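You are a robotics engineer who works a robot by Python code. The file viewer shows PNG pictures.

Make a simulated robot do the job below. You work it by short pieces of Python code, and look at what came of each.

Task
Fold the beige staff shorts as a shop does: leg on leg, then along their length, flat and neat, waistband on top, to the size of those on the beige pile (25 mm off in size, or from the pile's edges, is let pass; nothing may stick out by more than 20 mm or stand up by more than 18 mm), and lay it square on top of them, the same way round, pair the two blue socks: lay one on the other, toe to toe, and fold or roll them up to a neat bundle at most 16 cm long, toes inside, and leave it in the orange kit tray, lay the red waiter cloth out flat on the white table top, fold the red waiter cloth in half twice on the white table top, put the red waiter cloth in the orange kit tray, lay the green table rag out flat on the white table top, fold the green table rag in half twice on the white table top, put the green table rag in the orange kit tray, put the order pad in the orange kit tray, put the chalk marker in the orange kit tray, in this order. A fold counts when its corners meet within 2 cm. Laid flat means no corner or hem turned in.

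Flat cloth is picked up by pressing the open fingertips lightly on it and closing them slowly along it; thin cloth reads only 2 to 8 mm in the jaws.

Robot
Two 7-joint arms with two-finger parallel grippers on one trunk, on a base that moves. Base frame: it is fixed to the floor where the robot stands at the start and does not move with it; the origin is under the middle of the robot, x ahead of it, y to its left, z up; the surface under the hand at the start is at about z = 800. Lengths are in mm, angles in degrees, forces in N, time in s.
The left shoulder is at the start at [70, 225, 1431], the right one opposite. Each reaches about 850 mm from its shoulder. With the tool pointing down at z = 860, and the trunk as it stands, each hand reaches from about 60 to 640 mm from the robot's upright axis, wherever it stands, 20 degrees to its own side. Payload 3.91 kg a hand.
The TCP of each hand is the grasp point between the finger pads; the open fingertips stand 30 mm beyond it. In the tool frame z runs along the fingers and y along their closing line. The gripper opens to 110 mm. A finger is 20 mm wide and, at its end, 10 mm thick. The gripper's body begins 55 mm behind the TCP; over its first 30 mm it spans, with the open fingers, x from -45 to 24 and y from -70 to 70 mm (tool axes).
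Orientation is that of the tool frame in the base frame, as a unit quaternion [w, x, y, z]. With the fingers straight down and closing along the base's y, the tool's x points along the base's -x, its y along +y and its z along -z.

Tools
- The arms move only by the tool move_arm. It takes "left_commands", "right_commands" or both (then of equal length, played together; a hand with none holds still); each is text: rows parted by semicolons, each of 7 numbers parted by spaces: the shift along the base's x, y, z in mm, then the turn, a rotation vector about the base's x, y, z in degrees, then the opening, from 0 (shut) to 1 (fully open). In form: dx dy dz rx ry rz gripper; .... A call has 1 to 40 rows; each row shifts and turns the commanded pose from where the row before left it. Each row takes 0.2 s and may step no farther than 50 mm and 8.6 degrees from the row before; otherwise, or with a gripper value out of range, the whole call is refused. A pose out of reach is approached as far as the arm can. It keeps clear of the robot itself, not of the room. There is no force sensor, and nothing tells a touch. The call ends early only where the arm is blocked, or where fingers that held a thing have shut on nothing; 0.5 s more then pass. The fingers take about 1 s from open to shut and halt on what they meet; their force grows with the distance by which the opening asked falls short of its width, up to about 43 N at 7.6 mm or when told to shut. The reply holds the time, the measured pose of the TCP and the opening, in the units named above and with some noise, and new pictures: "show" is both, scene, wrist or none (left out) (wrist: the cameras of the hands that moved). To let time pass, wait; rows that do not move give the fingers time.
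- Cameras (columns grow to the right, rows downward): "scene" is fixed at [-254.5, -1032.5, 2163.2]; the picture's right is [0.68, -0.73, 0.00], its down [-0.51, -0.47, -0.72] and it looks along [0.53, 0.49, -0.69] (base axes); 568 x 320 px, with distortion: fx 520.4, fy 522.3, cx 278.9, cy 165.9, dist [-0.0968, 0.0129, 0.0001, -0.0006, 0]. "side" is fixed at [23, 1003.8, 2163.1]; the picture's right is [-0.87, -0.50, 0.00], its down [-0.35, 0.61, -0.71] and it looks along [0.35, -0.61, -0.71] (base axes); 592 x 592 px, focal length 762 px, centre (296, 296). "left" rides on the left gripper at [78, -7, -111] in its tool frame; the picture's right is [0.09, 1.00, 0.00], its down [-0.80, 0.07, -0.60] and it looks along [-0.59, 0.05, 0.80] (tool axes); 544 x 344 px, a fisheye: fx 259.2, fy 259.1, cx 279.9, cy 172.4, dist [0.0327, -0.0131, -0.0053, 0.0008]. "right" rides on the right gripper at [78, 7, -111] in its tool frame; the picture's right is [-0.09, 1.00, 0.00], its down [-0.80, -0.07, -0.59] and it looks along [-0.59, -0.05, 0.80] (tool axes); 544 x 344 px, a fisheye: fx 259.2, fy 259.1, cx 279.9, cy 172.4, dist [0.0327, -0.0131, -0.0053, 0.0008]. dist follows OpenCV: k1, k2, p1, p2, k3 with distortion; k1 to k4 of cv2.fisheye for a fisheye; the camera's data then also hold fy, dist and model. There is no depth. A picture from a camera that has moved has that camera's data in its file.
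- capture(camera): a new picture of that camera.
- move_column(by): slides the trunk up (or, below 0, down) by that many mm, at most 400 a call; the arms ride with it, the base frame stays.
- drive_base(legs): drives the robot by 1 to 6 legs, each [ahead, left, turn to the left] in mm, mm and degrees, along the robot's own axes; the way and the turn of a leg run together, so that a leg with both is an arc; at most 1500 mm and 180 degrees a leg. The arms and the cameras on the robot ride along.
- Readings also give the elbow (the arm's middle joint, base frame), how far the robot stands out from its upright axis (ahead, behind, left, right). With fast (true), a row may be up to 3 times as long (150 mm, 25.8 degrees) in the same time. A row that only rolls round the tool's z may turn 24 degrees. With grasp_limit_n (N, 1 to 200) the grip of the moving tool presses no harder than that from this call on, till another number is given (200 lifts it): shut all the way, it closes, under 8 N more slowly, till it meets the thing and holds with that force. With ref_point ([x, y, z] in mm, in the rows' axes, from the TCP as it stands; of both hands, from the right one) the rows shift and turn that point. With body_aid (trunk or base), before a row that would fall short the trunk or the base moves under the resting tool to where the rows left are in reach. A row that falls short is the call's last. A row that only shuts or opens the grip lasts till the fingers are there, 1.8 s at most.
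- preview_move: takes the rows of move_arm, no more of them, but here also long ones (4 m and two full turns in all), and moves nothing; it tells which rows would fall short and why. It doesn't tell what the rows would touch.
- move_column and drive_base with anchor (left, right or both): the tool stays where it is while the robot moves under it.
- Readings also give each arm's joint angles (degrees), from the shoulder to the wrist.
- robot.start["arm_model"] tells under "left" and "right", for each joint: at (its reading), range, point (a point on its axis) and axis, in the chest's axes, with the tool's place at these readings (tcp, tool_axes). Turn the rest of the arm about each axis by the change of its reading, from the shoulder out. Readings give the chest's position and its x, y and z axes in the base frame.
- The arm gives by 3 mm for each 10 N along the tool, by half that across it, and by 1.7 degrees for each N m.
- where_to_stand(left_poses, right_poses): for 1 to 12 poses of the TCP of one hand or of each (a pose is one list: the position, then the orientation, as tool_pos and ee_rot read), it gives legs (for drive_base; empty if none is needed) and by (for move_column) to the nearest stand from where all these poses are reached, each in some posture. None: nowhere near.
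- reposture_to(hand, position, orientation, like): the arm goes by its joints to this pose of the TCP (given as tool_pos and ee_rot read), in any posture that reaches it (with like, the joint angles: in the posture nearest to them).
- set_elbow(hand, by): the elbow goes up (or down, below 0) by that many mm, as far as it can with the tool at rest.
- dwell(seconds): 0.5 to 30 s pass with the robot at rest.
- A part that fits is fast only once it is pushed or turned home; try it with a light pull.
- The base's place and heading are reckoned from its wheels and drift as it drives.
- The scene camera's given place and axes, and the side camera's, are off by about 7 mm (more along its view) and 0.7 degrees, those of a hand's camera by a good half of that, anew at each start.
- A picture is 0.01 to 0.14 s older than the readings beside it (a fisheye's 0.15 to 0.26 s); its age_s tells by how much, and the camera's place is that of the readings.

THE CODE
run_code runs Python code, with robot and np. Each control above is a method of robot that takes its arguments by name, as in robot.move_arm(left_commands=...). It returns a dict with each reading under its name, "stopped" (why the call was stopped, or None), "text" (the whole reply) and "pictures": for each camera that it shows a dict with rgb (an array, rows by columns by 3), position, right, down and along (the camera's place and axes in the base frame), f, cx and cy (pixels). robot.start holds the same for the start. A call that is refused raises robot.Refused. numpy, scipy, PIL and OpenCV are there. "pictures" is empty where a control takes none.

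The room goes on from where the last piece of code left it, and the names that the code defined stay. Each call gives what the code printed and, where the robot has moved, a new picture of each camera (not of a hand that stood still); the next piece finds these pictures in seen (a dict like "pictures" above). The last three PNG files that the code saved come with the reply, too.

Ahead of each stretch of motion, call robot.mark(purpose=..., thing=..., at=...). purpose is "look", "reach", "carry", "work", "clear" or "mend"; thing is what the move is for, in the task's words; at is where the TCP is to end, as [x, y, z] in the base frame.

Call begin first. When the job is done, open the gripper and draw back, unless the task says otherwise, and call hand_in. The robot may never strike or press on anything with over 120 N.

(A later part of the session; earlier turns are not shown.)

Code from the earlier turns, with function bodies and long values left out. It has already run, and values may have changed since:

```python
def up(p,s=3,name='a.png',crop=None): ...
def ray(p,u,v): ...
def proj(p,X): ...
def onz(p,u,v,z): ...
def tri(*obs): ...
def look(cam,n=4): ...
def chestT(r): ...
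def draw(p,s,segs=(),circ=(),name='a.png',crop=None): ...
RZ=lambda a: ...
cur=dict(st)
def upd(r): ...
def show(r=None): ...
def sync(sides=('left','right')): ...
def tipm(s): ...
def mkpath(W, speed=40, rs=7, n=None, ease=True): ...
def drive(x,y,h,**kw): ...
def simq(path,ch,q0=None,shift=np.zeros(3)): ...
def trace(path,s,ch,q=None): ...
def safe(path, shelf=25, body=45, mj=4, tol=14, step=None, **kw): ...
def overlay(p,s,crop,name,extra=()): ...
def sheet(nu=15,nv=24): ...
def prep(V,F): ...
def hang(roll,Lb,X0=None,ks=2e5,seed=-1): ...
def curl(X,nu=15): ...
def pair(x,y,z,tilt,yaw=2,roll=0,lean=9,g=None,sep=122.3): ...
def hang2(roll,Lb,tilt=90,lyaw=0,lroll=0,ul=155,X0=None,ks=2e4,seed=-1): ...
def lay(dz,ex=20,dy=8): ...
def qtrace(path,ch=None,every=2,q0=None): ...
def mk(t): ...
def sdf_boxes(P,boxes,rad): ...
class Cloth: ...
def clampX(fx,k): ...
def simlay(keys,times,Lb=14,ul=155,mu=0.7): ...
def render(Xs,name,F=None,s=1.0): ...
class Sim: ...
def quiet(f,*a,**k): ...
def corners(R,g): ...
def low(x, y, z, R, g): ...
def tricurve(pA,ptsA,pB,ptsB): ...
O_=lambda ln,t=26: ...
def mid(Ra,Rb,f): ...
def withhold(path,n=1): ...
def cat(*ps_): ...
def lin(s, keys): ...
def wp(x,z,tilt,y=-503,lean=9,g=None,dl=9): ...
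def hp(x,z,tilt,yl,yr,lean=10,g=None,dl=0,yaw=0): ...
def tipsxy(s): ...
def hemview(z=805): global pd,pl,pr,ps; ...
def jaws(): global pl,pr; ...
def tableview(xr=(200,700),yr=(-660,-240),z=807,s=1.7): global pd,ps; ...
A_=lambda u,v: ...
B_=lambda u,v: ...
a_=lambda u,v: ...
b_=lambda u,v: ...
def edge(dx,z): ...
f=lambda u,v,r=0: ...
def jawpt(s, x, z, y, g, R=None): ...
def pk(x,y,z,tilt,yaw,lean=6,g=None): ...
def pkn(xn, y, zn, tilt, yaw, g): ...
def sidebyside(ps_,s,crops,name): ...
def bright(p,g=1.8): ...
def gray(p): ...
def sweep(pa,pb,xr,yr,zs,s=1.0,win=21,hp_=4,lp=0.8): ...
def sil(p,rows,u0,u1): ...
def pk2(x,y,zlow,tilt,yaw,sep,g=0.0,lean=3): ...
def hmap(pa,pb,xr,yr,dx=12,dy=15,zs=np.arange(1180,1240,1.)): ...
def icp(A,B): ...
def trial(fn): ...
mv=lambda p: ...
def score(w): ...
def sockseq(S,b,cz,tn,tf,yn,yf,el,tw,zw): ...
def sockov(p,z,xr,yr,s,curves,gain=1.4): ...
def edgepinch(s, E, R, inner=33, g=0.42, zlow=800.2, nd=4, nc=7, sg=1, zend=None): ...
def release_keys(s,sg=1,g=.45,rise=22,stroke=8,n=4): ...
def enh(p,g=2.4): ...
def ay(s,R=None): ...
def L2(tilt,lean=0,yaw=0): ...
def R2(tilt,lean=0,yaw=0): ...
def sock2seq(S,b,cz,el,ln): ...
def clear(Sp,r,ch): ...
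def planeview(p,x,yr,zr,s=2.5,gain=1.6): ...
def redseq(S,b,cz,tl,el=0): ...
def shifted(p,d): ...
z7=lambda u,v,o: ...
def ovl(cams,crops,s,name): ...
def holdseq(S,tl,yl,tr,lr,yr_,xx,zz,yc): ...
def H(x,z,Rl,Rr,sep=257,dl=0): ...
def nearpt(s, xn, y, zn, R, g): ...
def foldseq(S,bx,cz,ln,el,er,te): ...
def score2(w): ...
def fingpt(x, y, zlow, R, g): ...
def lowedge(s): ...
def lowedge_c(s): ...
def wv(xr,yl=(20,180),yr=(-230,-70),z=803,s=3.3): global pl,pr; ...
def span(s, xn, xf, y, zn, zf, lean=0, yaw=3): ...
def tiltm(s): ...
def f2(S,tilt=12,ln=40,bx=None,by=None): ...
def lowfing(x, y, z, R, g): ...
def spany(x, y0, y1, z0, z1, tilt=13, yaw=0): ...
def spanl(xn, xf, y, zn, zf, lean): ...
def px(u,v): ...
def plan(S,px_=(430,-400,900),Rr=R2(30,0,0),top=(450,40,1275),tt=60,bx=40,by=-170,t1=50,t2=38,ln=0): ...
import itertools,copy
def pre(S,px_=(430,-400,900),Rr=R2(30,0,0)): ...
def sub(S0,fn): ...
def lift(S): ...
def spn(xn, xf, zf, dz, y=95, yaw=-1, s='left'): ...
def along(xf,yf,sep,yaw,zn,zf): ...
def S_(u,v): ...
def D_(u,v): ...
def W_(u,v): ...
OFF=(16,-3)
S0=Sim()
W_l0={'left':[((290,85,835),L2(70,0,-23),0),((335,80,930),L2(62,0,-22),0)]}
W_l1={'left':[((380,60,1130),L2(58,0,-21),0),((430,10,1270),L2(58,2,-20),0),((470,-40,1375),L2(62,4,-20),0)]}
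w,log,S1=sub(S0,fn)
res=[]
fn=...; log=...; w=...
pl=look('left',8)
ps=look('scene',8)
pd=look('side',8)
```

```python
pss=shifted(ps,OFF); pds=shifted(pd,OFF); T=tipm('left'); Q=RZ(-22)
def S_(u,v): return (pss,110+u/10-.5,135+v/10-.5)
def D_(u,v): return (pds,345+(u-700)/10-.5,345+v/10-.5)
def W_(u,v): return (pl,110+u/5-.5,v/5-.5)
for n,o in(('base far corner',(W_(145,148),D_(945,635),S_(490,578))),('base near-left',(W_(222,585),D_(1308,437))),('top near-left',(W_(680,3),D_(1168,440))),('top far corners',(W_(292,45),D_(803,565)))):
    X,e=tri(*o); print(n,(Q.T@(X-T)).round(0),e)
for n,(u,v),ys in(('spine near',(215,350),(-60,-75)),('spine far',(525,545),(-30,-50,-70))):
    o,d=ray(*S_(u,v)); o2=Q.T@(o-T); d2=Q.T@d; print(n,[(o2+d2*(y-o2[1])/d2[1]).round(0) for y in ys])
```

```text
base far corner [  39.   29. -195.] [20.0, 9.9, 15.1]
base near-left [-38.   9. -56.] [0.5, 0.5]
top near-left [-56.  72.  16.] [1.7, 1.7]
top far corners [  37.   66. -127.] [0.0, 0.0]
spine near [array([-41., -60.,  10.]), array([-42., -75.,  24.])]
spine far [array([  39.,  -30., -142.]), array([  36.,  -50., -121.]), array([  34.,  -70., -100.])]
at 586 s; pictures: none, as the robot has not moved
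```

```python
W_l1={'left':[((380,65,1150),L2(56,0,-21),0),((430,40,1280),L2(56,2,-20),0),((480,10,1385),L2(60,4,-20),0)]}
path=mkpath(W_l1,speed=35); print(simq(path,chestT(cur)))
safe(path,body=30,mj=3,step=6)
drive(40,-165,0)
pl=look('left',6); ps=look('scene',6); pd=look('side',6); up(enh(pl,1.3),2.4,'a.png')
pss=shifted(ps,OFF); pds=shifted(pd,OFF)
c1=proj(pss,tipm('left')).astype(int); c2=proj(pds,tipm('left')).astype(int); print(c1,c2)
ovl([pss,pds],[(c1[0]-60,max(c1[1]-50,0),c1[0]+60,max(c1[1]-50,0)+120),(c2[0]-60,c2[1]-50,c2[0]+60,c2[1]+70)],6,'c.png')
```

```text
{'left': ([249, 99, 443, 99], 7, 0, [85, 61, -62, 122, -60, -23, 30])}
left tip [ 403.2   54.9 1211.8] err [-0.1  0.5  0.7] w 11.3 q [60, 82, -74, 137, -26, -35, 8]
left tip [ 474.3   13.7 1376.6] err [-0.9  0.3  1.3] w 11.3 q [84, 62, -61, 124, -61, -24, 31]
left tip [ 479.2   10.3 1385.7] err [-0.8  0.3  0.7] w 11.3 q [85, 61, -61, 123, -61, -23, 31]
left [590.6, -22.0, 1400.0] w 11.3 q [84.6, 61.3, -60.7, 122.8, -61.4, -22.7, 30.7]
right [495.4, -443.8, 1045.7] w 49.4 q [-10.7, 8.7, 15.2, 115.7, -51.8, -69.2, -46.4]
base [33.6, -166.4, 0.2] chest [37.1, -163.8, 1438.8] t 594.2
[221  36] [300 135]
at 597 s; pictures: scene, right, left, side, a.png, c.png
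```

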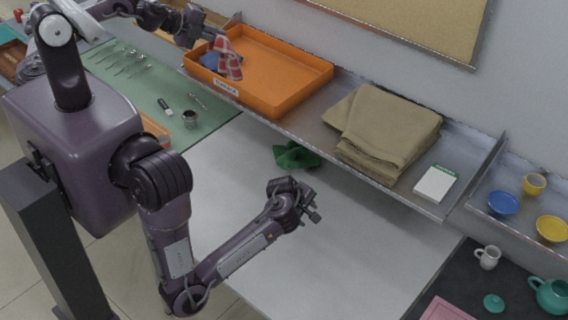

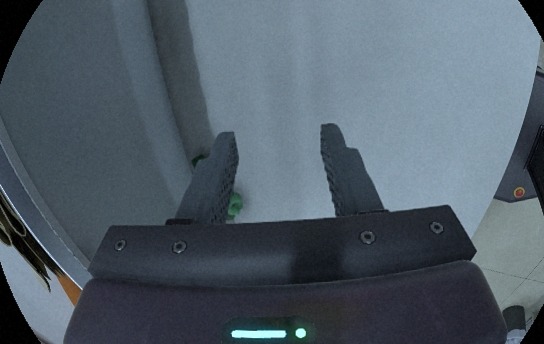

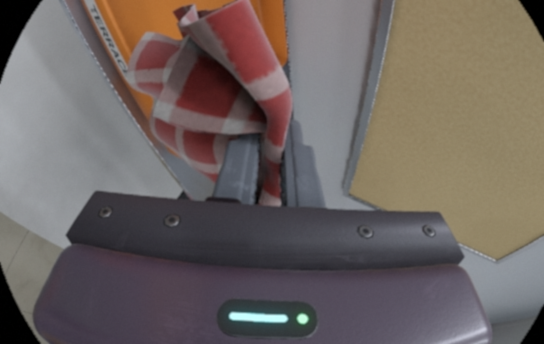

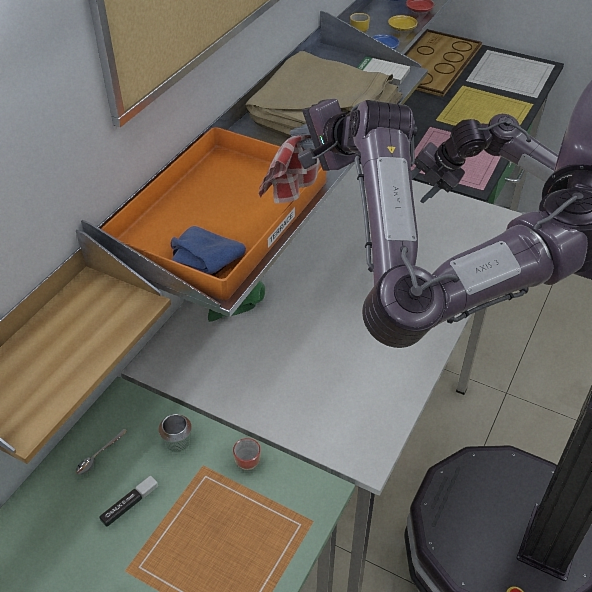

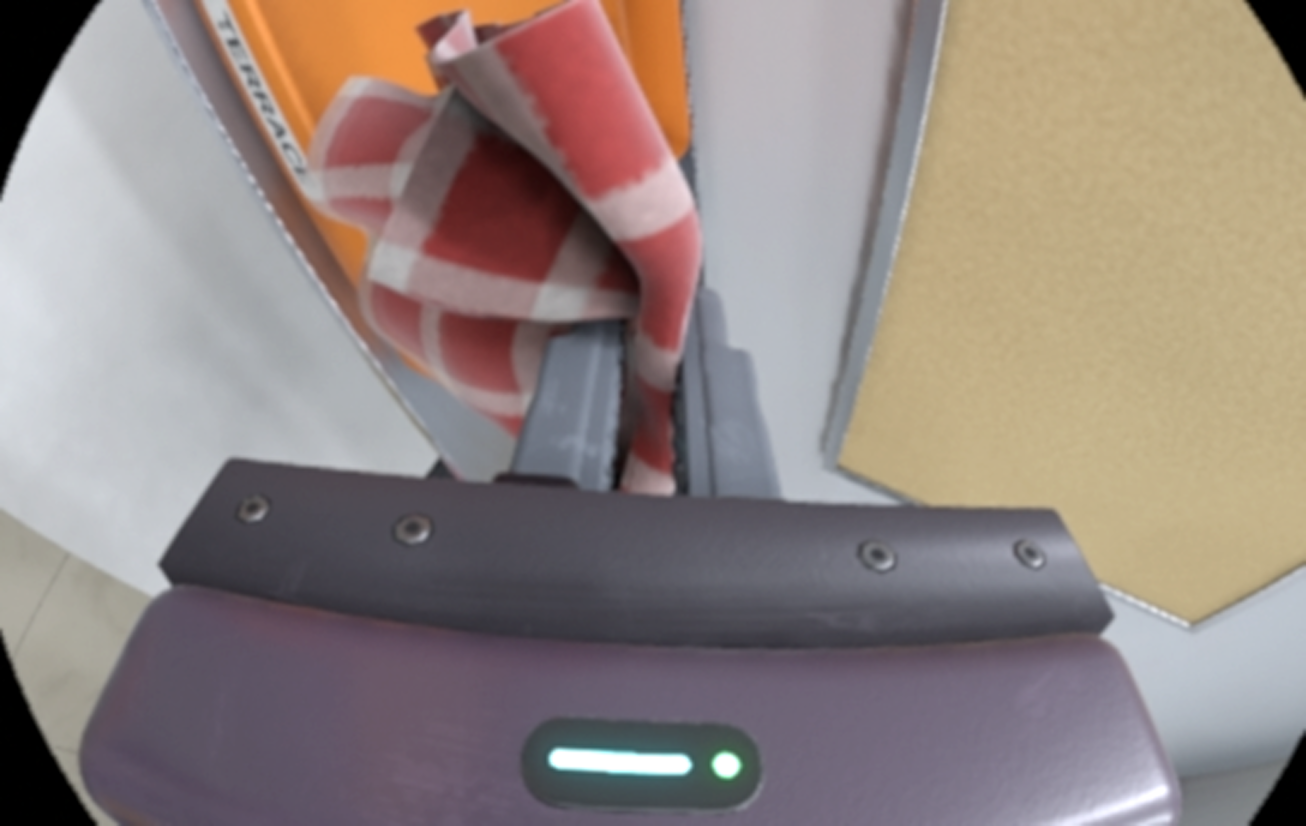

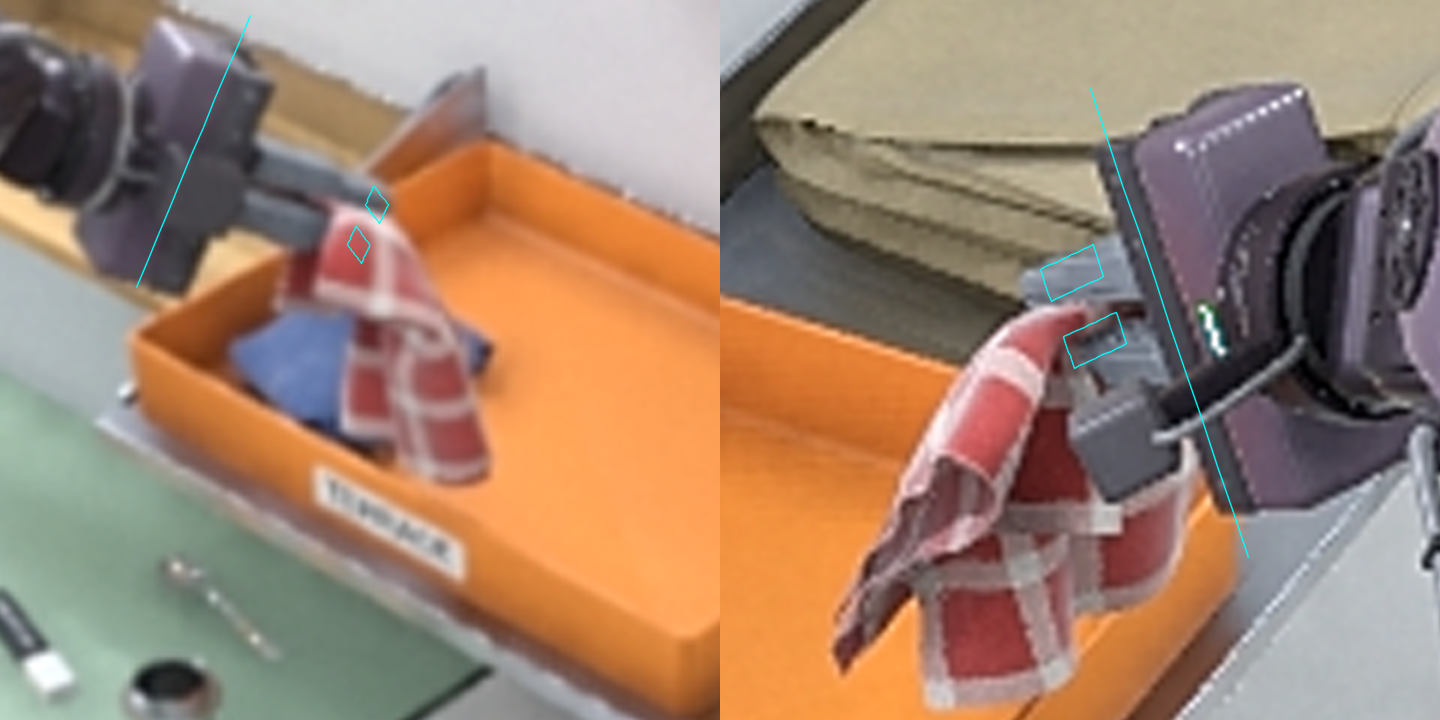

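```python
OFF=(12,-3)
W={'left':[((740,-38,1385),L2(58,2,-14),0),((845,-40,1350),L2(55,0,-11),0),((862,-42,1318),L2(53,0,-10),0),((838,-66,1278),L2(50,0,-10),0),((815,-82,1248),L2(47,0,-10),0)]}
path=mkpath(W,speed=[35,35,22,16,14]); print(len(path['left'][0]),simq(path,chestT(cur)))
safe(path,body=30,mj=3,step=8,shelf=20)
def trayview():
    global pl,ps,pd,pss,pds
    pl=look('left',6); ps=look('scene',6); pd=look('side',6); up(enh(pl,1.2),2.4,'a.png')
    pss=shifted(ps,OFF); pds=shifted(pd,OFF)
    sidebyside([enh(ps,1.2),enh(pd,1.2)],5,[(205,0,345,130),(140,110,290,240)],'c.png')
trayview()
```

```text
17 {'left': ([63, 99, 62, 99], 22, 0, [84, 21, -75, 61, -52, -30, 13])}
left tip [ 848.   -40.2 1345.6] err [-1.4 -0.1  0.5] w 11.3 q [90, 25, -73, 60, -50, -26, 8]
left tip [ 816.4  -79.5 1252.2] err [-1.2  0.9  1.2] w 11.3 q [84, 22, -74, 62, -52, -30, 13]
left tip [ 813.9  -81.  1249.2] err [-1.2  0.9  1.1] w 11.3 q [83, 22, -74, 63, -52, -31, 13]
at 603 s; pictures: scene, left, side, a.png, c.png
```

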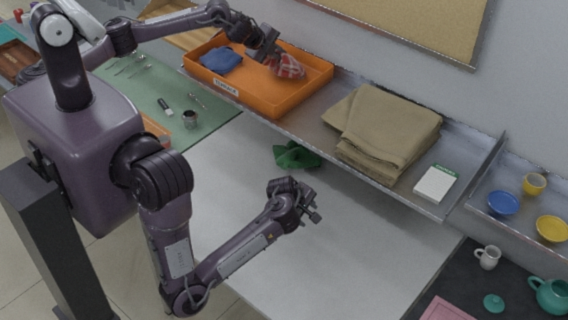

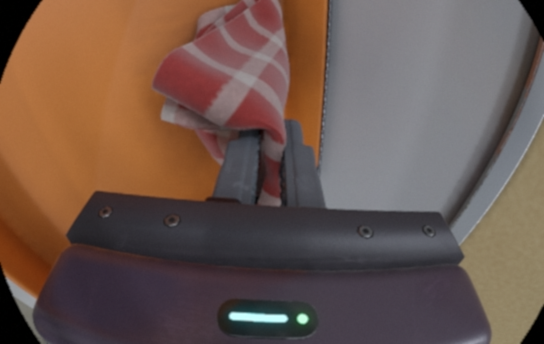

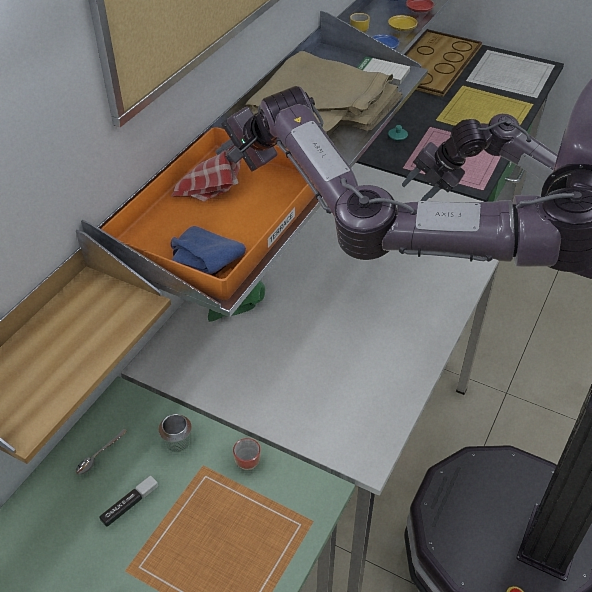

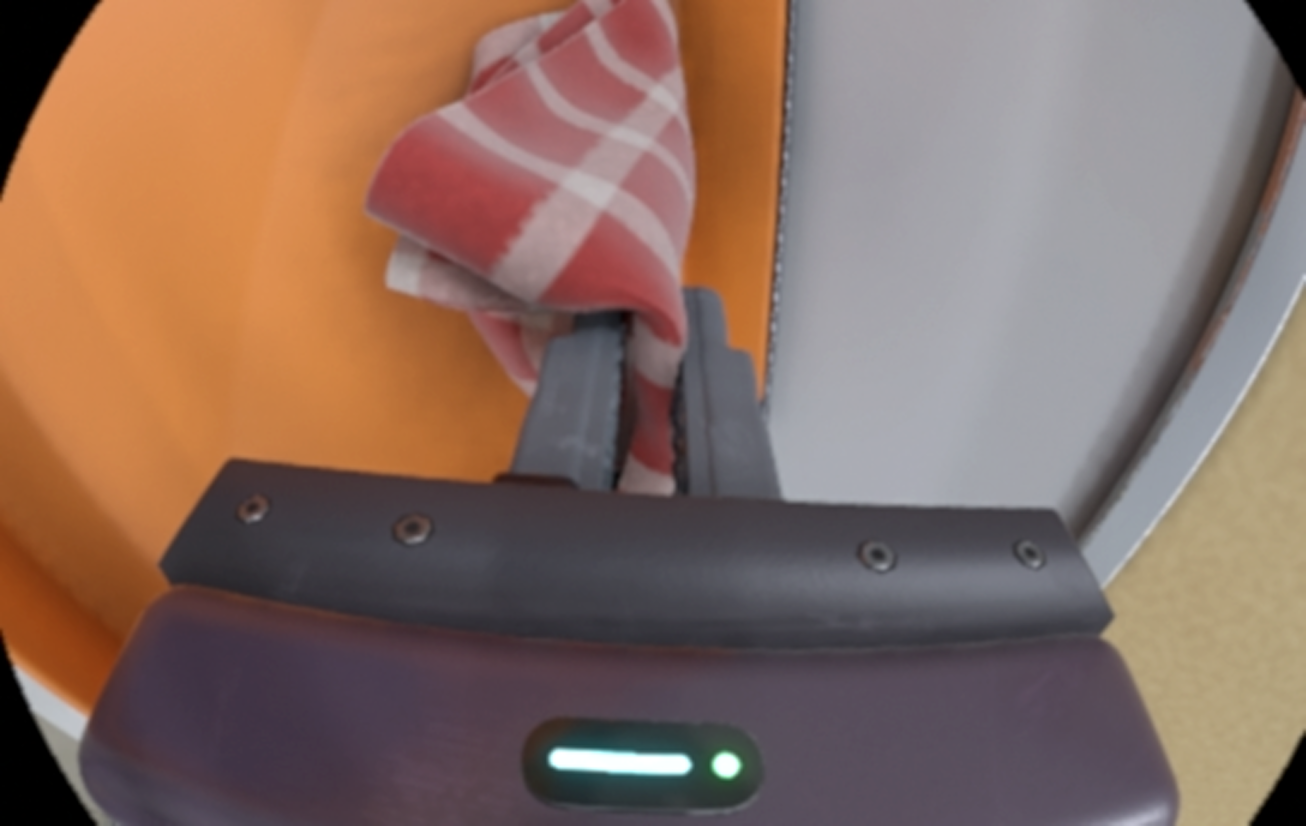

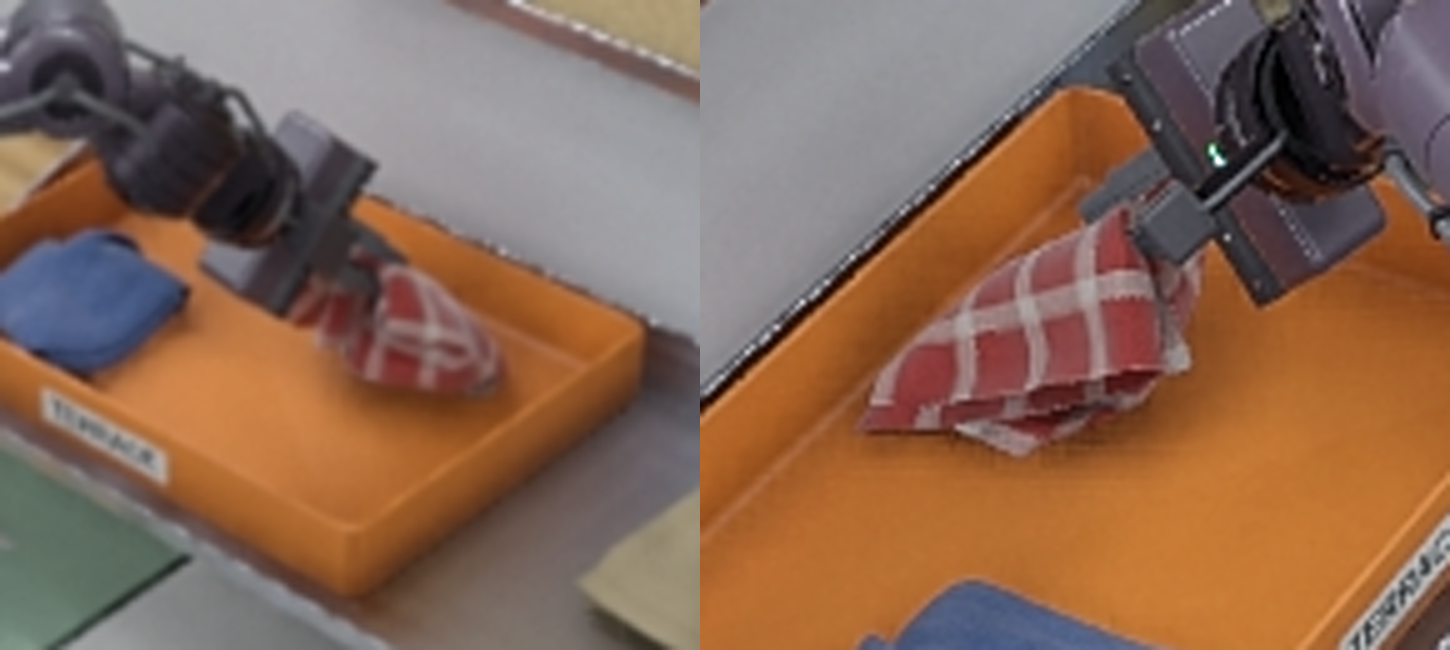

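```python
sidebyside([enh(look('scene',10),1.3),enh(look('side',10),1.3)],10,[(250,35,320,100),(168,140,248,205)],'c.png')
def D_(u,v): return (pds,140+(u-700)/5-.5,110+v/5-.5)
print(onz(*D_(1020,455),1160).round(),onz(*D_(862,430),1160).round(),onz(*D_(960,425),1160).round())
up(enh(pl,1.3),6,'a.png',(140,0,320,180))
```

```text
[ 834.  -18. 1160.] [9.02e+02 1.00e+00 1.16e+03] [ 868.  -23. 1160.]
at 603 s; pictures: c.png, a.png
```

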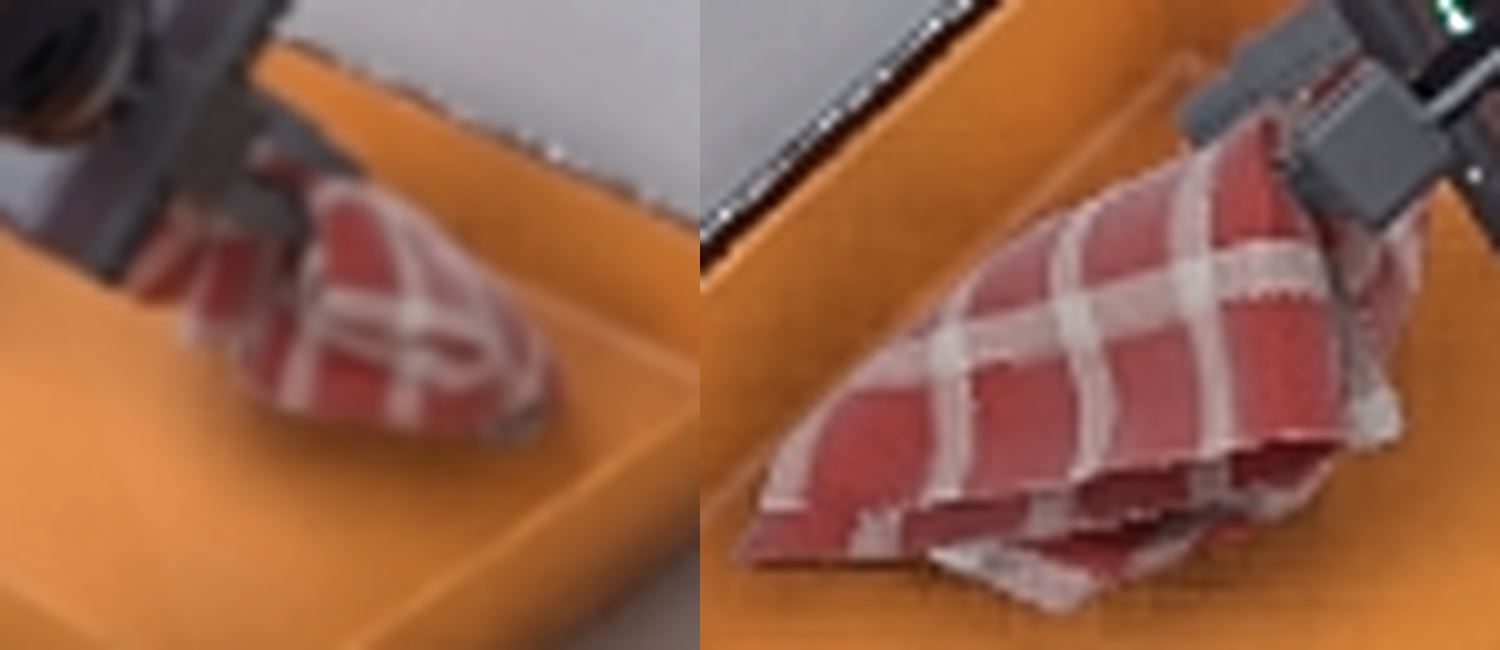

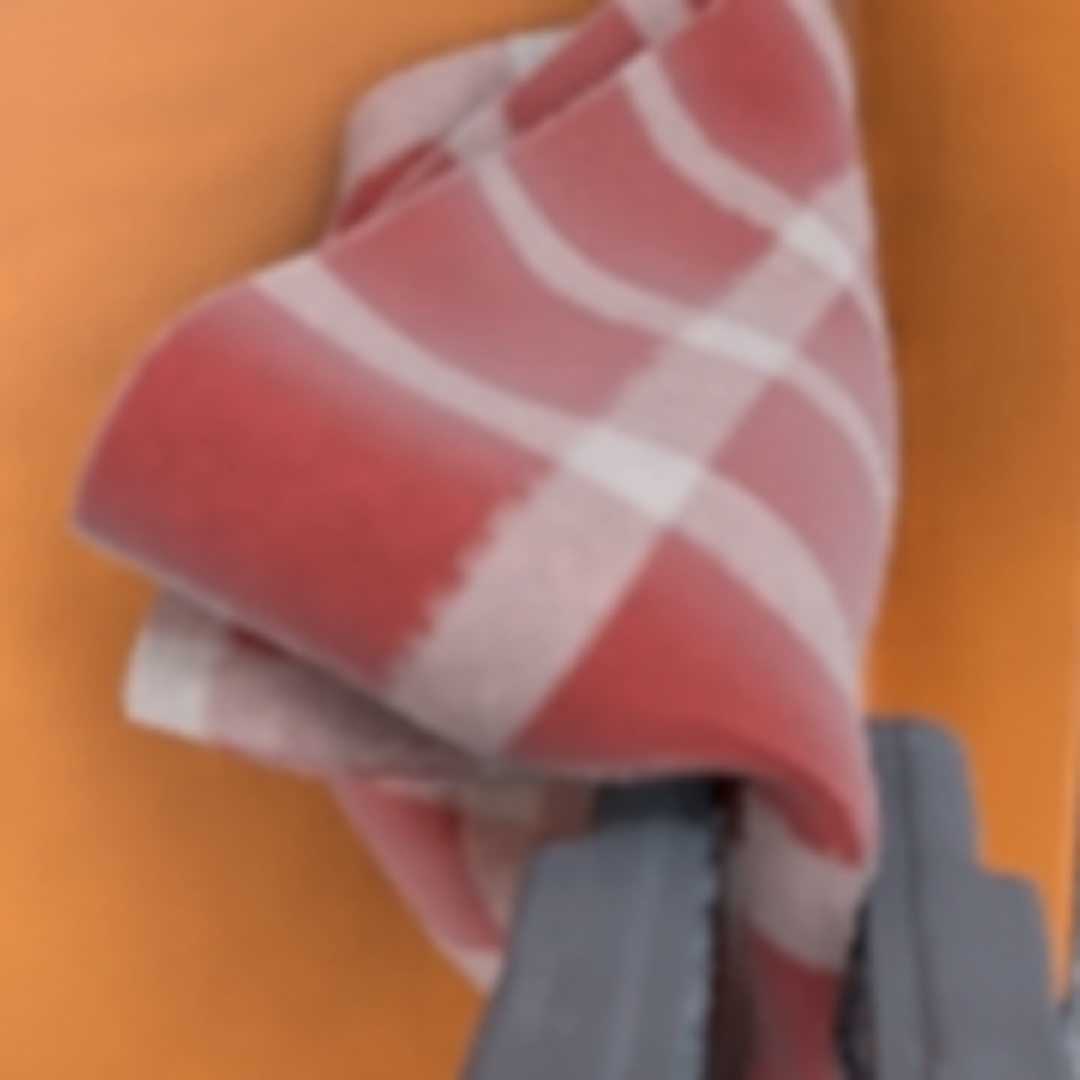

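```python
T=tipm('left'); print(T)
def S_(u,v): return (pss,250+u/10-.5,35+v/10-.5)
def D_(u,v): return (pds,168+(u-700)/10-.5,140+v/10-.5)
def W_(u,v): return (pl,140+u/6-.5,v/6-.5)
for n,o in(('base near-left',(W_(128,715),D_(1395,435),S_(185,335))),('top near-left',(W_(78,530),D_(1345,440),S_(125,295))),('5x1',(W_(635,475),D_(1195,275)))):
    X,e=tri(*o); print(n,(X-T).round(0),e)
for n,(u,v) in(('a',(310,320)),('b',(245,375)),('c',(295,410)),('d',(405,430)),('e',(520,435)),('f',(480,385)),('g',(405,315)),('h',(320,200))):
    o,d=ray(*S_(u,v)); print(n,[(o+d*(z-o[2])/d[2]-T).round(0).tolist() for z in(1160,1185,1210,1235)])
draw(enh(pss,1.3),10,[(T,T+[0,0,-91]),(T+[0,0,-91],T+[100,0,-91]),(T+[0,78,-91],T+[0,-78,-91])],(),'b.png',(250,35,320,100))
```

```text
[ 813.86051912  -81.03143977 1249.18191319]
base near-left [-45.  23. -39.] [5.8, 5.8, 2.2]
top near-left [-48.  44. -30.] [4.5, 4.2, 1.5]
5x1 [  4.  26. -22.] [1.3, 1.3]
a [[46.0, 52.0, -89.0], [18.0, 27.0, -64.0], [-9.0, 2.0, -39.0], [-37.0, -23.0, -14.0]]
b [[7.0, 47.0, -89.0], [-19.0, 21.0, -64.0], [-46.0, -4.0, -39.0], [-72.0, -29.0, -14.0]]
c [[4.0, 21.0, -89.0], [-23.0, -4.0, -64.0], [-49.0, -28.0, -39.0], [-76.0, -53.0, -14.0]]
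d [[20.0, -14.0, -89.0], [-7.0, -37.0, -64.0], [-34.0, -61.0, -39.0], [-61.0, -85.0, -14.0]]
e [[43.0, -44.0, -89.0], [16.0, -66.0, -64.0], [-12.0, -89.0, -39.0], [-39.0, -112.0, -14.0]]
f [[56.0, -15.0, -89.0], [28.0, -39.0, -64.0], [0.0, -62.0, -39.0], [-28.0, -86.0, -14.0]]
g [[70.0, 31.0, -89.0], [42.0, 6.0, -64.0], [14.0, -19.0, -39.0], [-15.0, -43.0, -14.0]]
h [[103.0, 100.0, -89.0], [74.0, 73.0, -64.0], [45.0, 47.0, -39.0], [16.0, 20.0, -14.0]]
at 603 s; pictures: b.png
```

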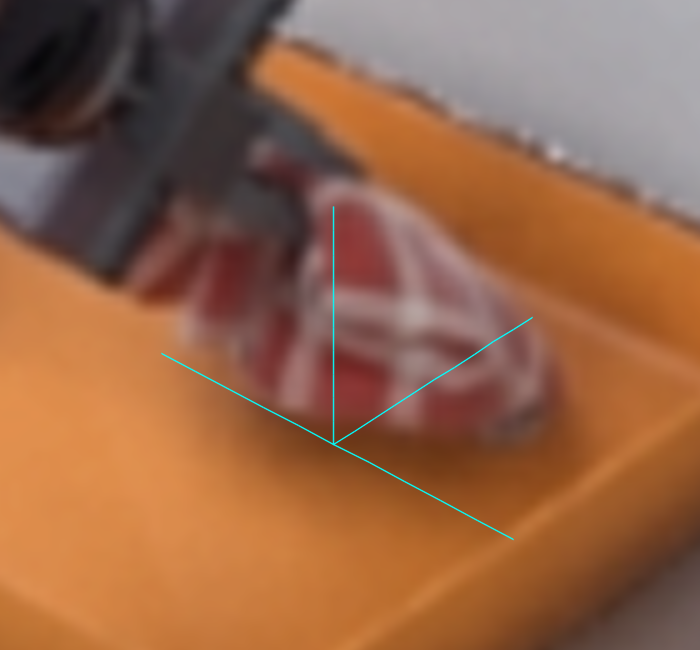

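```python
S0=Sim(); S0.rep=lambda *a:None; print(S0.q['left'].round(),cur['left_elbow'] if 'left_elbow' in cur else [k for k in cur if 'elbow' in k])
res=[]
for bx,by,ez,t1,t2 in itertools.product((34,70,110),(-166,-230),(None,1330,1280,1230),(15,25),(5,12)):
    def fn(S):
        S.arms({'left':[((820,-85,1310),L2(48,0,-10),0),((790,-100,1345),L2(42,0,-10),0)],'right':[((470,-444,1020),R2(30,0,0),.45),((440,-444,1000),R2(30,0,0),.45)]},'up')
        if bx!=34 or by!=-166: S.drive(bx,by,0,anchor=('left',))
        if ez: S.elbow('left',ez)
        S.arms({'left':[((785,-110,1335),L2(t1,0,-6),0),((775,-110,1290),L2(t1-3,0,-6),0),((735,-110,1220),L2((t1+t2)/2-2,0,-6),0),((692,-110,1174),L2(t2,0,-6),0)]},'drape')
    try: w,log,S=sub(S0,fn)
    except Exception as e: continue
    res.append((min(w['mj'],10),min(w['shelf'],30),w['err'],-t1,-t2,bx,by,ez,w['body'],log[-1][1]['left'][3]))
for r in sorted([r for r in res if r[2]<2],key=lambda r:(r[0],r[1],r[3],r[4]),reverse=True)[:16]: print(r)
```

```text
[ 83.  22. -74.  63. -52. -31.  13.] [385.0, 155.0, 1411.0]
limit [ 79.   12.5 -40.3  64.8 -84.1 -52.3  16.3] 1400.886822429267
limit [ 79.   12.5 -40.3  64.8 -84.1 -52.3  16.3] 1400.886822429267
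limit [ 79.   12.5 -40.3  64.8 -84.1 -52.3  16.3] 1400.886822429267
limit [ 79.   12.5 -40.3  64.8 -84.1 -52.3  16.3] 1400.886822429267
limit [ 79.   12.5 -40.3  64.8 -84.1 -52.3  16.3] 1400.886822429267
limit [ 79.   12.5 -40.3  64.8 -84.1 -52.3  16.3] 1400.886822429267
limit [ 79.   12.5 -40.3  64.8 -84.1 -52.3  16.3] 1400.886822429267
limit [ 79.   12.5 -40.3  64.8 -84.1 -52.3  16.3] 1400.886822429267
limit [ 79.   12.5 -40.3  64.8 -84.1 -52.3  16.3] 1400.886822429267
limit [ 79.   12.5 -40.3  64.8 -84.1 -52.3  16.3] 1400.886822429267
limit [ 79.   12.5 -40.3  64.8 -84.1 -52.3  16.3] 1400.886822429267
limit [ 79.   12.5 -40.3  64.8 -84.1 -52.3  16.3] 1400.886822429267
limit [ 78.9  22.3 -42.2  69.7 -84.2 -44.7  15. ] 1402.6775420267456
limit [ 78.9  22.3 -42.2  69.7 -84.2 -44.7  15. ] 1402.6775420267456
limit [ 78.9  22.3 -42.2  69.7 -84.2 -44.7  15. ] 1402.6775420267456
limit [ 78.9  22.3 -42.2  69.7 -84.2 -44.7  15. ] 1402.6775420267456
limit [ 78.9  22.3 -42.2  69.7 -84.2 -44.7  15. ] 1402.6775420267456
limit [ 78.9  22.3 -42.2  69.7 -84.2 -44.7  15. ] 1402.6775420267456
limit [ 78.9  22.3 -42.2  69.7 -84.2 -44.7  15. ] 1402.6775420267456
limit [ 78.9  22.3 -42.2  69.7 -84.2 -44.7  15. ] 1402.6775420267456
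limit [ 78.9  22.3 -42.2  69.7 -84.2 -44.7  15. ] 1402.6775420267456
limit [ 78.9  22.3 -42.2  69.7 -84.2 -44.7  15. ] 1402.6775420267456
limit [ 78.9  22.3 -42.2  69.7 -84.2 -44.7  15. ] 1402.6775420267456
limit [ 78.9  22.3 -42.2  69.7 -84.2 -44.7  15. ] 1402.6775420267456
limit [ 88.1  22.4 -60.7  78.8 -84.3 -35.5  34.8] 1442.9930419296209
limit [ 88.1  22.4 -60.7  78.8 -84.3 -35.5  34.8] 1442.9930419296209
limit [ 88.1  22.4 -60.7  78.8 -84.3 -35.5  34.8] 1442.9930419296209
limit [ 88.1  22.4 -60.7  78.8 -84.3 -35.5  34.8] 1442.9930419296209
limit [ 88.1  22.4 -60.7  78.8 -84.3 -35.5  34.8] 1442.9930419296209
limit [ 88.1  22.4 -60.7  78.8 -84.3 -35.5  34.8] 1442.9930419296209
limit [ 88.1  22.4 -60.7  78.8 -84.3 -35.5  34.8] 1442.9930419296209
limit [ 88.1  22.4 -60.7  78.8 -84.3 -35.5  34.8] 1442.9930419296209
limit [ 88.1  22.4 -60.7  78.8 -84.3 -35.5  34.8] 1442.9930419296209
limit [ 88.1  22.4 -60.7  78.8 -84.3 -35.5  34.8] 1442.9930419296209
limit [ 88.1  22.4 -60.7  78.8 -84.3 -35.5  34.8] 1442.9930419296209
limit [ 88.1  22.4 -60.7  78.8 -84.3 -35.5  34.8] 1442.9930419296209
limit [ 85.1  31.3 -56.6  83.2 -84.4 -33.2  29.6] 1430.9277880859447
limit [ 85.1  31.3 -56.6  83.2 -84.4 -33.2  29.6] 1430.9277880859447
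limit [ 85.1  31.3 -56.6  83.2 -84.4 -33.2  29.6] 1430.9277880859447
limit [ 85.1  31.3 -56.6  83.2 -84.4 -33.2  29.6] 1430.9277880859447
limit [ 85.1  31.3 -56.6  83.2 -84.4 -33.2  29.6] 1430.9277880859447
limit [ 85.1  31.3 -56.6  83.2 -84.4 -33.2  29.6] 1430.9277880859447
limit [ 85.1  31.3 -56.6  83.2 -84.4 -33.2  29.6] 1430.9277880859447
limit [ 85.1  31.3 -56.6  83.2 -84.4 -33.2  29.6] 1430.9277880859447
limit [ 85.1  31.3 -56.6  83.2 -84.4 -33.2  29.6] 1430.9277880859447
limit [ 85.1  31.3 -56.6  83.2 -84.4 -33.2  29.6] 1430.9277880859447
limit [ 85.1  31.3 -56.6  83.2 -84.4 -33.2  29.6] 1430.9277880859447
limit [ 85.1  31.3 -56.6  83.2 -84.4 -33.2  29.6] 1430.9277880859447
(10, 25, 0, -25, -12, 34, -166, 1280, 73, [46, -11, -15, 68, 3, -104, -81])
(10, 25, 0, -25, -12, 34, -166, 1230, 73, [46, -11, -15, 68, 3, -104, -81])
(9, 25, 0, -15, -12, 34, -230, 1280, 78, [44, -7, -9, 73, 2, -106, -87])
(9, 25, 0, -15, -12, 34, -230, 1230, 78, [44, -7, -9, 73, 2, -106, -87])
(9, 25, 0, -25, -12, 34, -230, 1280, 78, [44, -7, -9, 73, 2, -106, -87])
(9, 25, 0, -25, -12, 34, -230, 1230, 78, [44, -7, -9, 73, 2, -106, -87])
(8, 25, 0, -15, -12, 34, -166, 1280, 73, [47, -11, -15, 68, 4, -104, -82])
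(8, 25, 0, -15, -12, 34, -166, 1230, 73, [47, -11, -15, 68, 4, -104, -82])
(7, 30, 0, -15, -5, 34, -166, 1280, 80, [52, -13, -12, 58, 4, -107, -82])
(7, 30, 0, -15, -5, 34, -166, 1230, 80, [52, -13, -12, 58, 4, -107, -82])
(7, 30, 0, -25, -5, 34, -166, 1280, 80, [52, -13, -12, 58, 3, -107, -82])
(7, 30, 0, -25, -5, 34, -166, 1230, 80, [52, -13, -12, 58, 3, -107, -82])
(7, 25, 0, -25, -12, 34, -166, 1330, 77, [53, -15, 5, 57, -59, -106, -32])
(6, 30, 0, -25, -5, 34, -166, 1330, 84, [59, -15, 8, 46, -55, -108, -35])
(5, 30, 0, -15, -5, 34, -230, 1280, 84, [49, -7, -8, 65, 2, -110, -87])
(5, 30, 0, -15, -5, 34, -230, 1230, 84, [49, -7, -8, 65, 2, -110, -87])
at 603 s; pictures: none, as the robot has not moved
```

```python
robot.mark(purpose='mend',thing='red waiter cloth, lift it to lay it flat',at=[770,-100,1365])
W={'left':[((815,-84,1295),L2(54,0,-10),0),((790,-100,1350),L2(60,0,-10),0)]}
safe(mkpath(W,speed=30),body=30,mj=3,shelf=20); trayview()
```

```text
left tip [ 789.   -99.4 1350.8] err [-0.9  0.7  0.9] w 11.3 q [87, 28, -72, 81, -50, -39, 19]
at 607 s; pictures: scene, left, side, a.png, c.png
```

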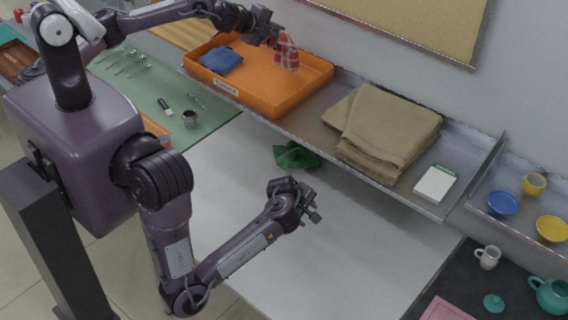

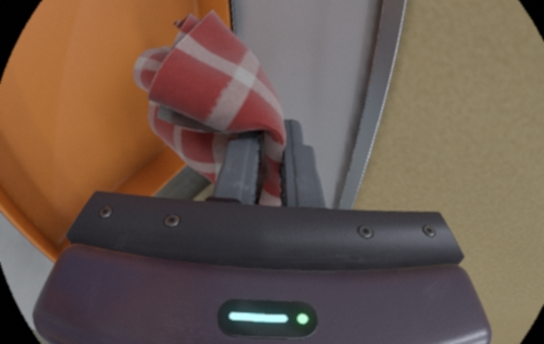

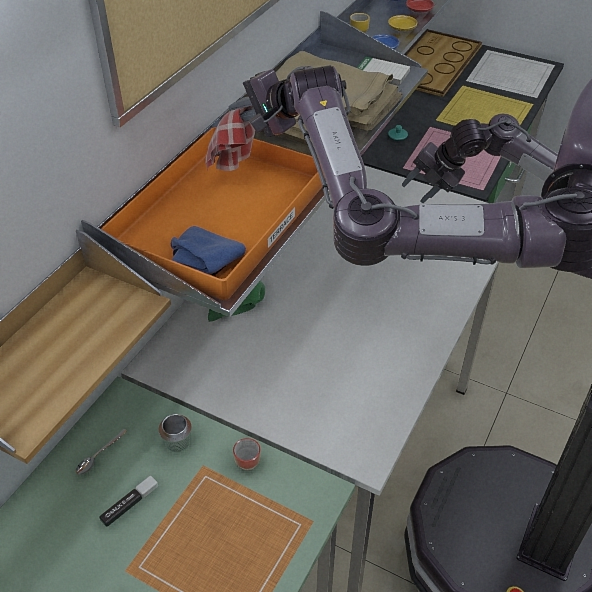

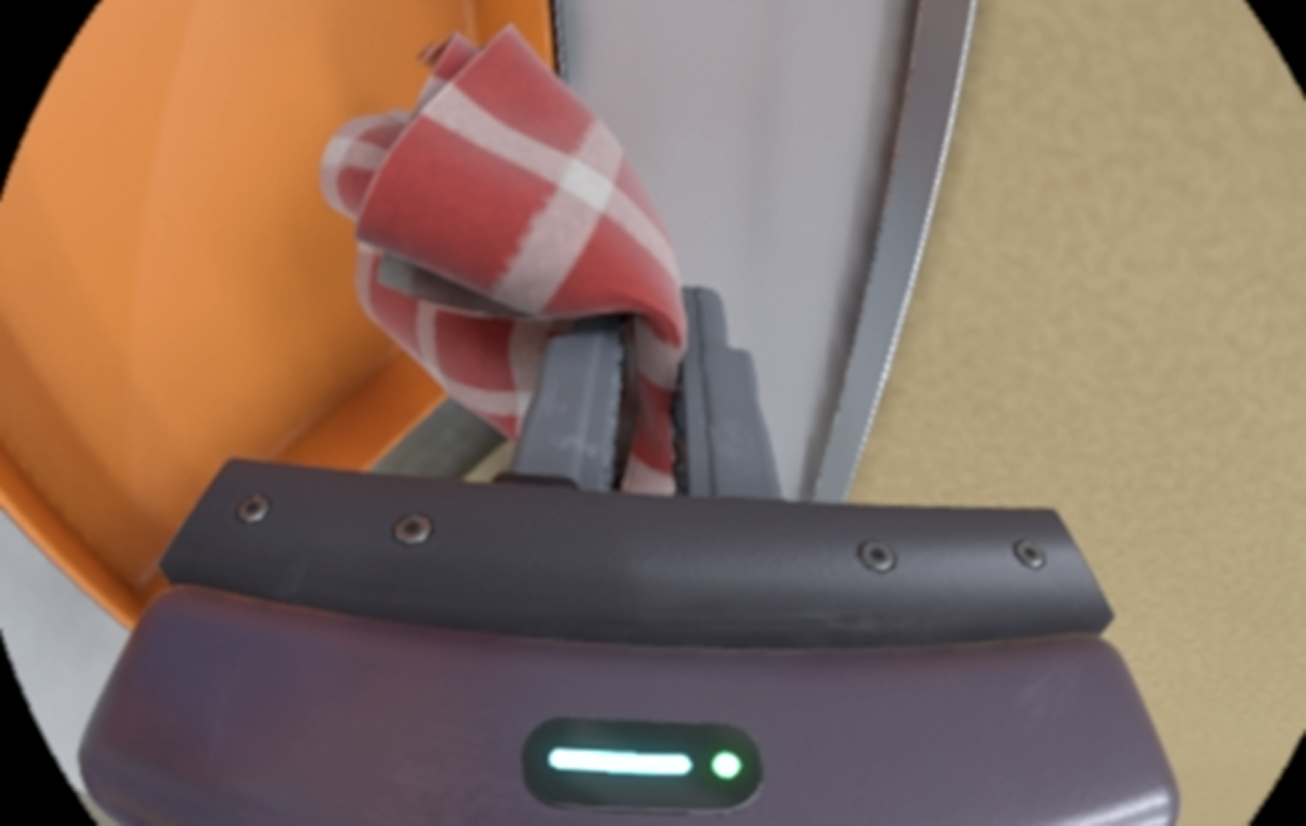

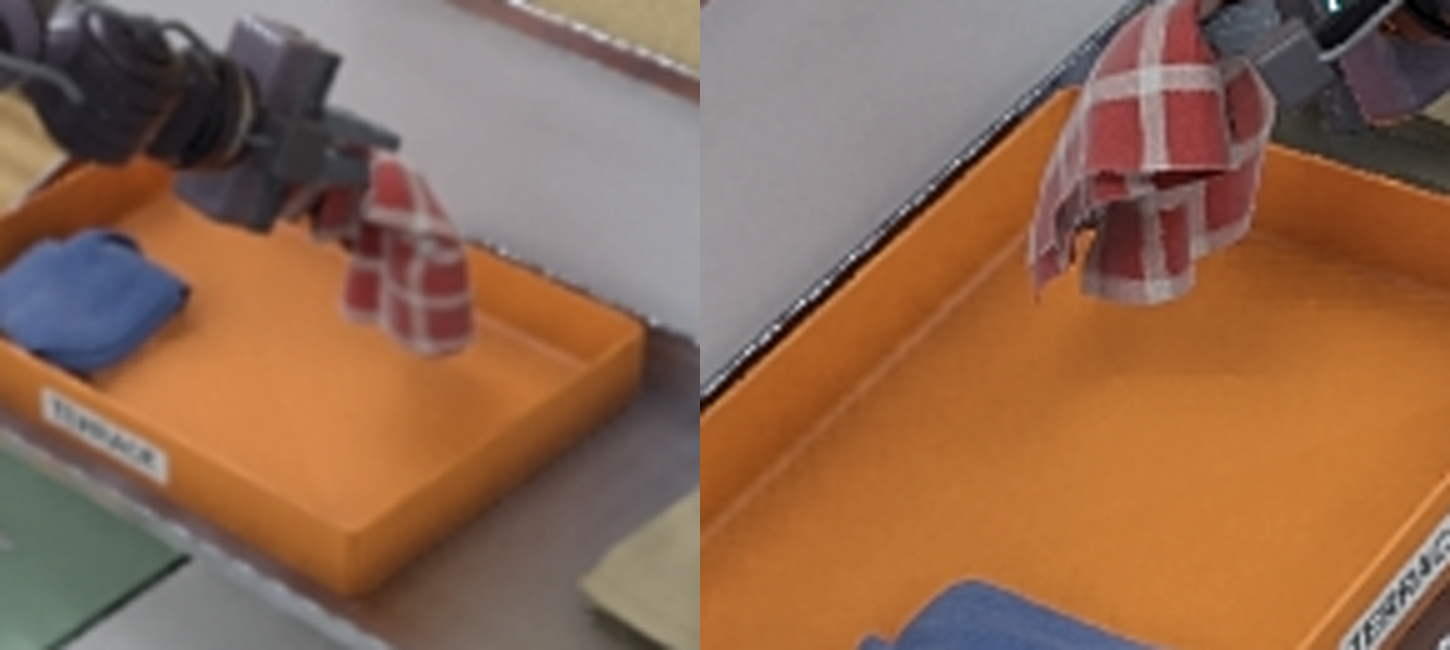

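```python
S0=Sim(); S0.rep=lambda *a:None
def LR(t,yaw,roll):  # left hand, tilt t, rolled about its own axis from the L2 pose
    return L2(t,0,yaw)@RZ(roll)
res=[]
for ez,sgn,t1,t2,xr in itertools.product((1280,1230),(1,-1),(18,25),(8,14),(770,)):
    def fn(S):
        S.arms({'left':[((xr,-105,1350),L2(50,0,-6),0)]},'a')
        S.elbow('left',ez)
        S.arms({'left':[((xr,-108,1350),LR(36,-3,0),0),((xr,-110,1345),LR(t1+5,0,sgn*60),0),((xr+5,-110,1340),LR(t1,0,sgn*120),0),((xr+12,-110,1330),LR(t1,0,sgn*180),0)]},'roll')
        S.arms({'left':[((778,-110,1295),LR(t1-1,0,180),0),((742,-110,1230),LR((t1+t2)/2-2,0,180),0),((700,-110,1174),LR(t2,0,180),0)]},'drape')
    w,log,S=sub(S0,fn); print(ez,sgn,t1,t2,w,[(t,o['left'][1],o['left'][0][0]) for t,o in log],log[-1][1]['left'][3])
```

```text
1280 1 18 8 {'shelf': 30, 'table': 99, 'body': 89, 'mj': 0, 'err': 28} [('a', 15, 123), ('roll', 0, 144), ('drape', 0, 30)] [91, -12, -59, 2, -84, -33, -169]
1280 1 18 14 {'shelf': 22, 'table': 99, 'body': 89, 'mj': 0, 'err': 28} [('a', 15, 123), ('roll', 0, 144), ('drape', 0, 22)] [89, 4, -81, 42, -84, -16, -144]
1280 1 25 8 {'shelf': 30, 'table': 99, 'body': 86, 'mj': 0, 'err': 7} [('a', 15, 123), ('roll', 0, 144), ('drape', 0, 30)] [91, -12, -59, 2, -84, -33, -169]
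1280 1 25 14 {'shelf': 22, 'table': 99, 'body': 86, 'mj': 0, 'err': 7} [('a', 15, 123), ('roll', 0, 144), ('drape', 0, 22)] [89, 4, -81, 42, -84, -16, -144]
1280 -1 18 8 {'shelf': 29, 'table': 99, 'body': 88, 'mj': 3, 'err': 0} [('a', 15, 123), ('roll', 3, 144), ('drape', 3, 29)] [65, -17, -24, 35, 74, -102, 43]
1280 -1 18 14 {'shelf': 22, 'table': 99, 'body': 85, 'mj': 3, 'err': 0} [('a', 15, 123), ('roll', 3, 144), ('drape', 3, 22)] [60, -15, -29, 45, 80, -101, 40]
1280 -1 25 8 {'shelf': 29, 'table': 99, 'body': 88, 'mj': 5, 'err': 0} [('a', 15, 123), ('roll', 5, 144), ('drape', 5, 29)] [59, -13, -26, 47, 57, -105, 60]
1280 -1 25 14 {'shelf': 22, 'table': 99, 'body': 84, 'mj': 5, 'err': 0} [('a', 15, 123), ('roll', 5, 144), ('drape', 5, 22)] [55, -11, -29, 56, 61, -103, 59]
1230 1 18 8 {'shelf': 30, 'table': 99, 'body': 89, 'mj': 0, 'err': 28} [('a', 15, 123), ('roll', 0, 144), ('drape', 0, 30)] [91, -12, -59, 2, -84, -33, -169]
1230 1 18 14 {'shelf': 22, 'table': 99, 'body': 89, 'mj': 0, 'err': 28} [('a', 15, 123), ('roll', 0, 144), ('drape', 0, 22)] [89, 4, -81, 42, -84, -16, -144]
1230 1 25 8 {'shelf': 30, 'table': 99, 'body': 86, 'mj': 0, 'err': 7} [('a', 15, 123), ('roll', 0, 144), ('drape', 0, 30)] [91, -12, -59, 2, -84, -33, -169]
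1230 1 25 14 {'shelf': 22, 'table': 99, 'body': 86, 'mj': 0, 'err': 7} [('a', 15, 123), ('roll', 0, 144), ('drape', 0, 22)] [89, 4, -81, 42, -84, -16, -144]
1230 -1 18 8 {'shelf': 29, 'table': 99, 'body': 85, 'mj': 0, 'err': 0} [('a', 15, 123), ('roll', 2, 144), ('drape', 0, 29)] [72, -23, -8, 23, 84, -87, 30]
1230 -1 18 14 {'shelf': 22, 'table': 99, 'body': 84, 'mj': 0, 'err': 0} [('a', 15, 123), ('roll', 2, 144), ('drape', 0, 22)] [61, -16, -27, 42, 84, -100, 36]
1230 -1 25 8 {'shelf': 29, 'table': 99, 'body': 85, 'mj': 0, 'err': 0} [('a', 15, 123), ('roll', 0, 144), ('drape', 0, 29)] [72, -23, -8, 23, 84, -87, 30]
1230 -1 25 14 {'shelf': 22, 'table': 99, 'body': 83, 'mj': 0, 'err': 0} [('a', 15, 123), ('roll', 0, 144), ('drape', 0, 22)] [61, -16, -27, 42, 84, -100, 36]
at 607 s; pictures: none, as the robot has not moved
```

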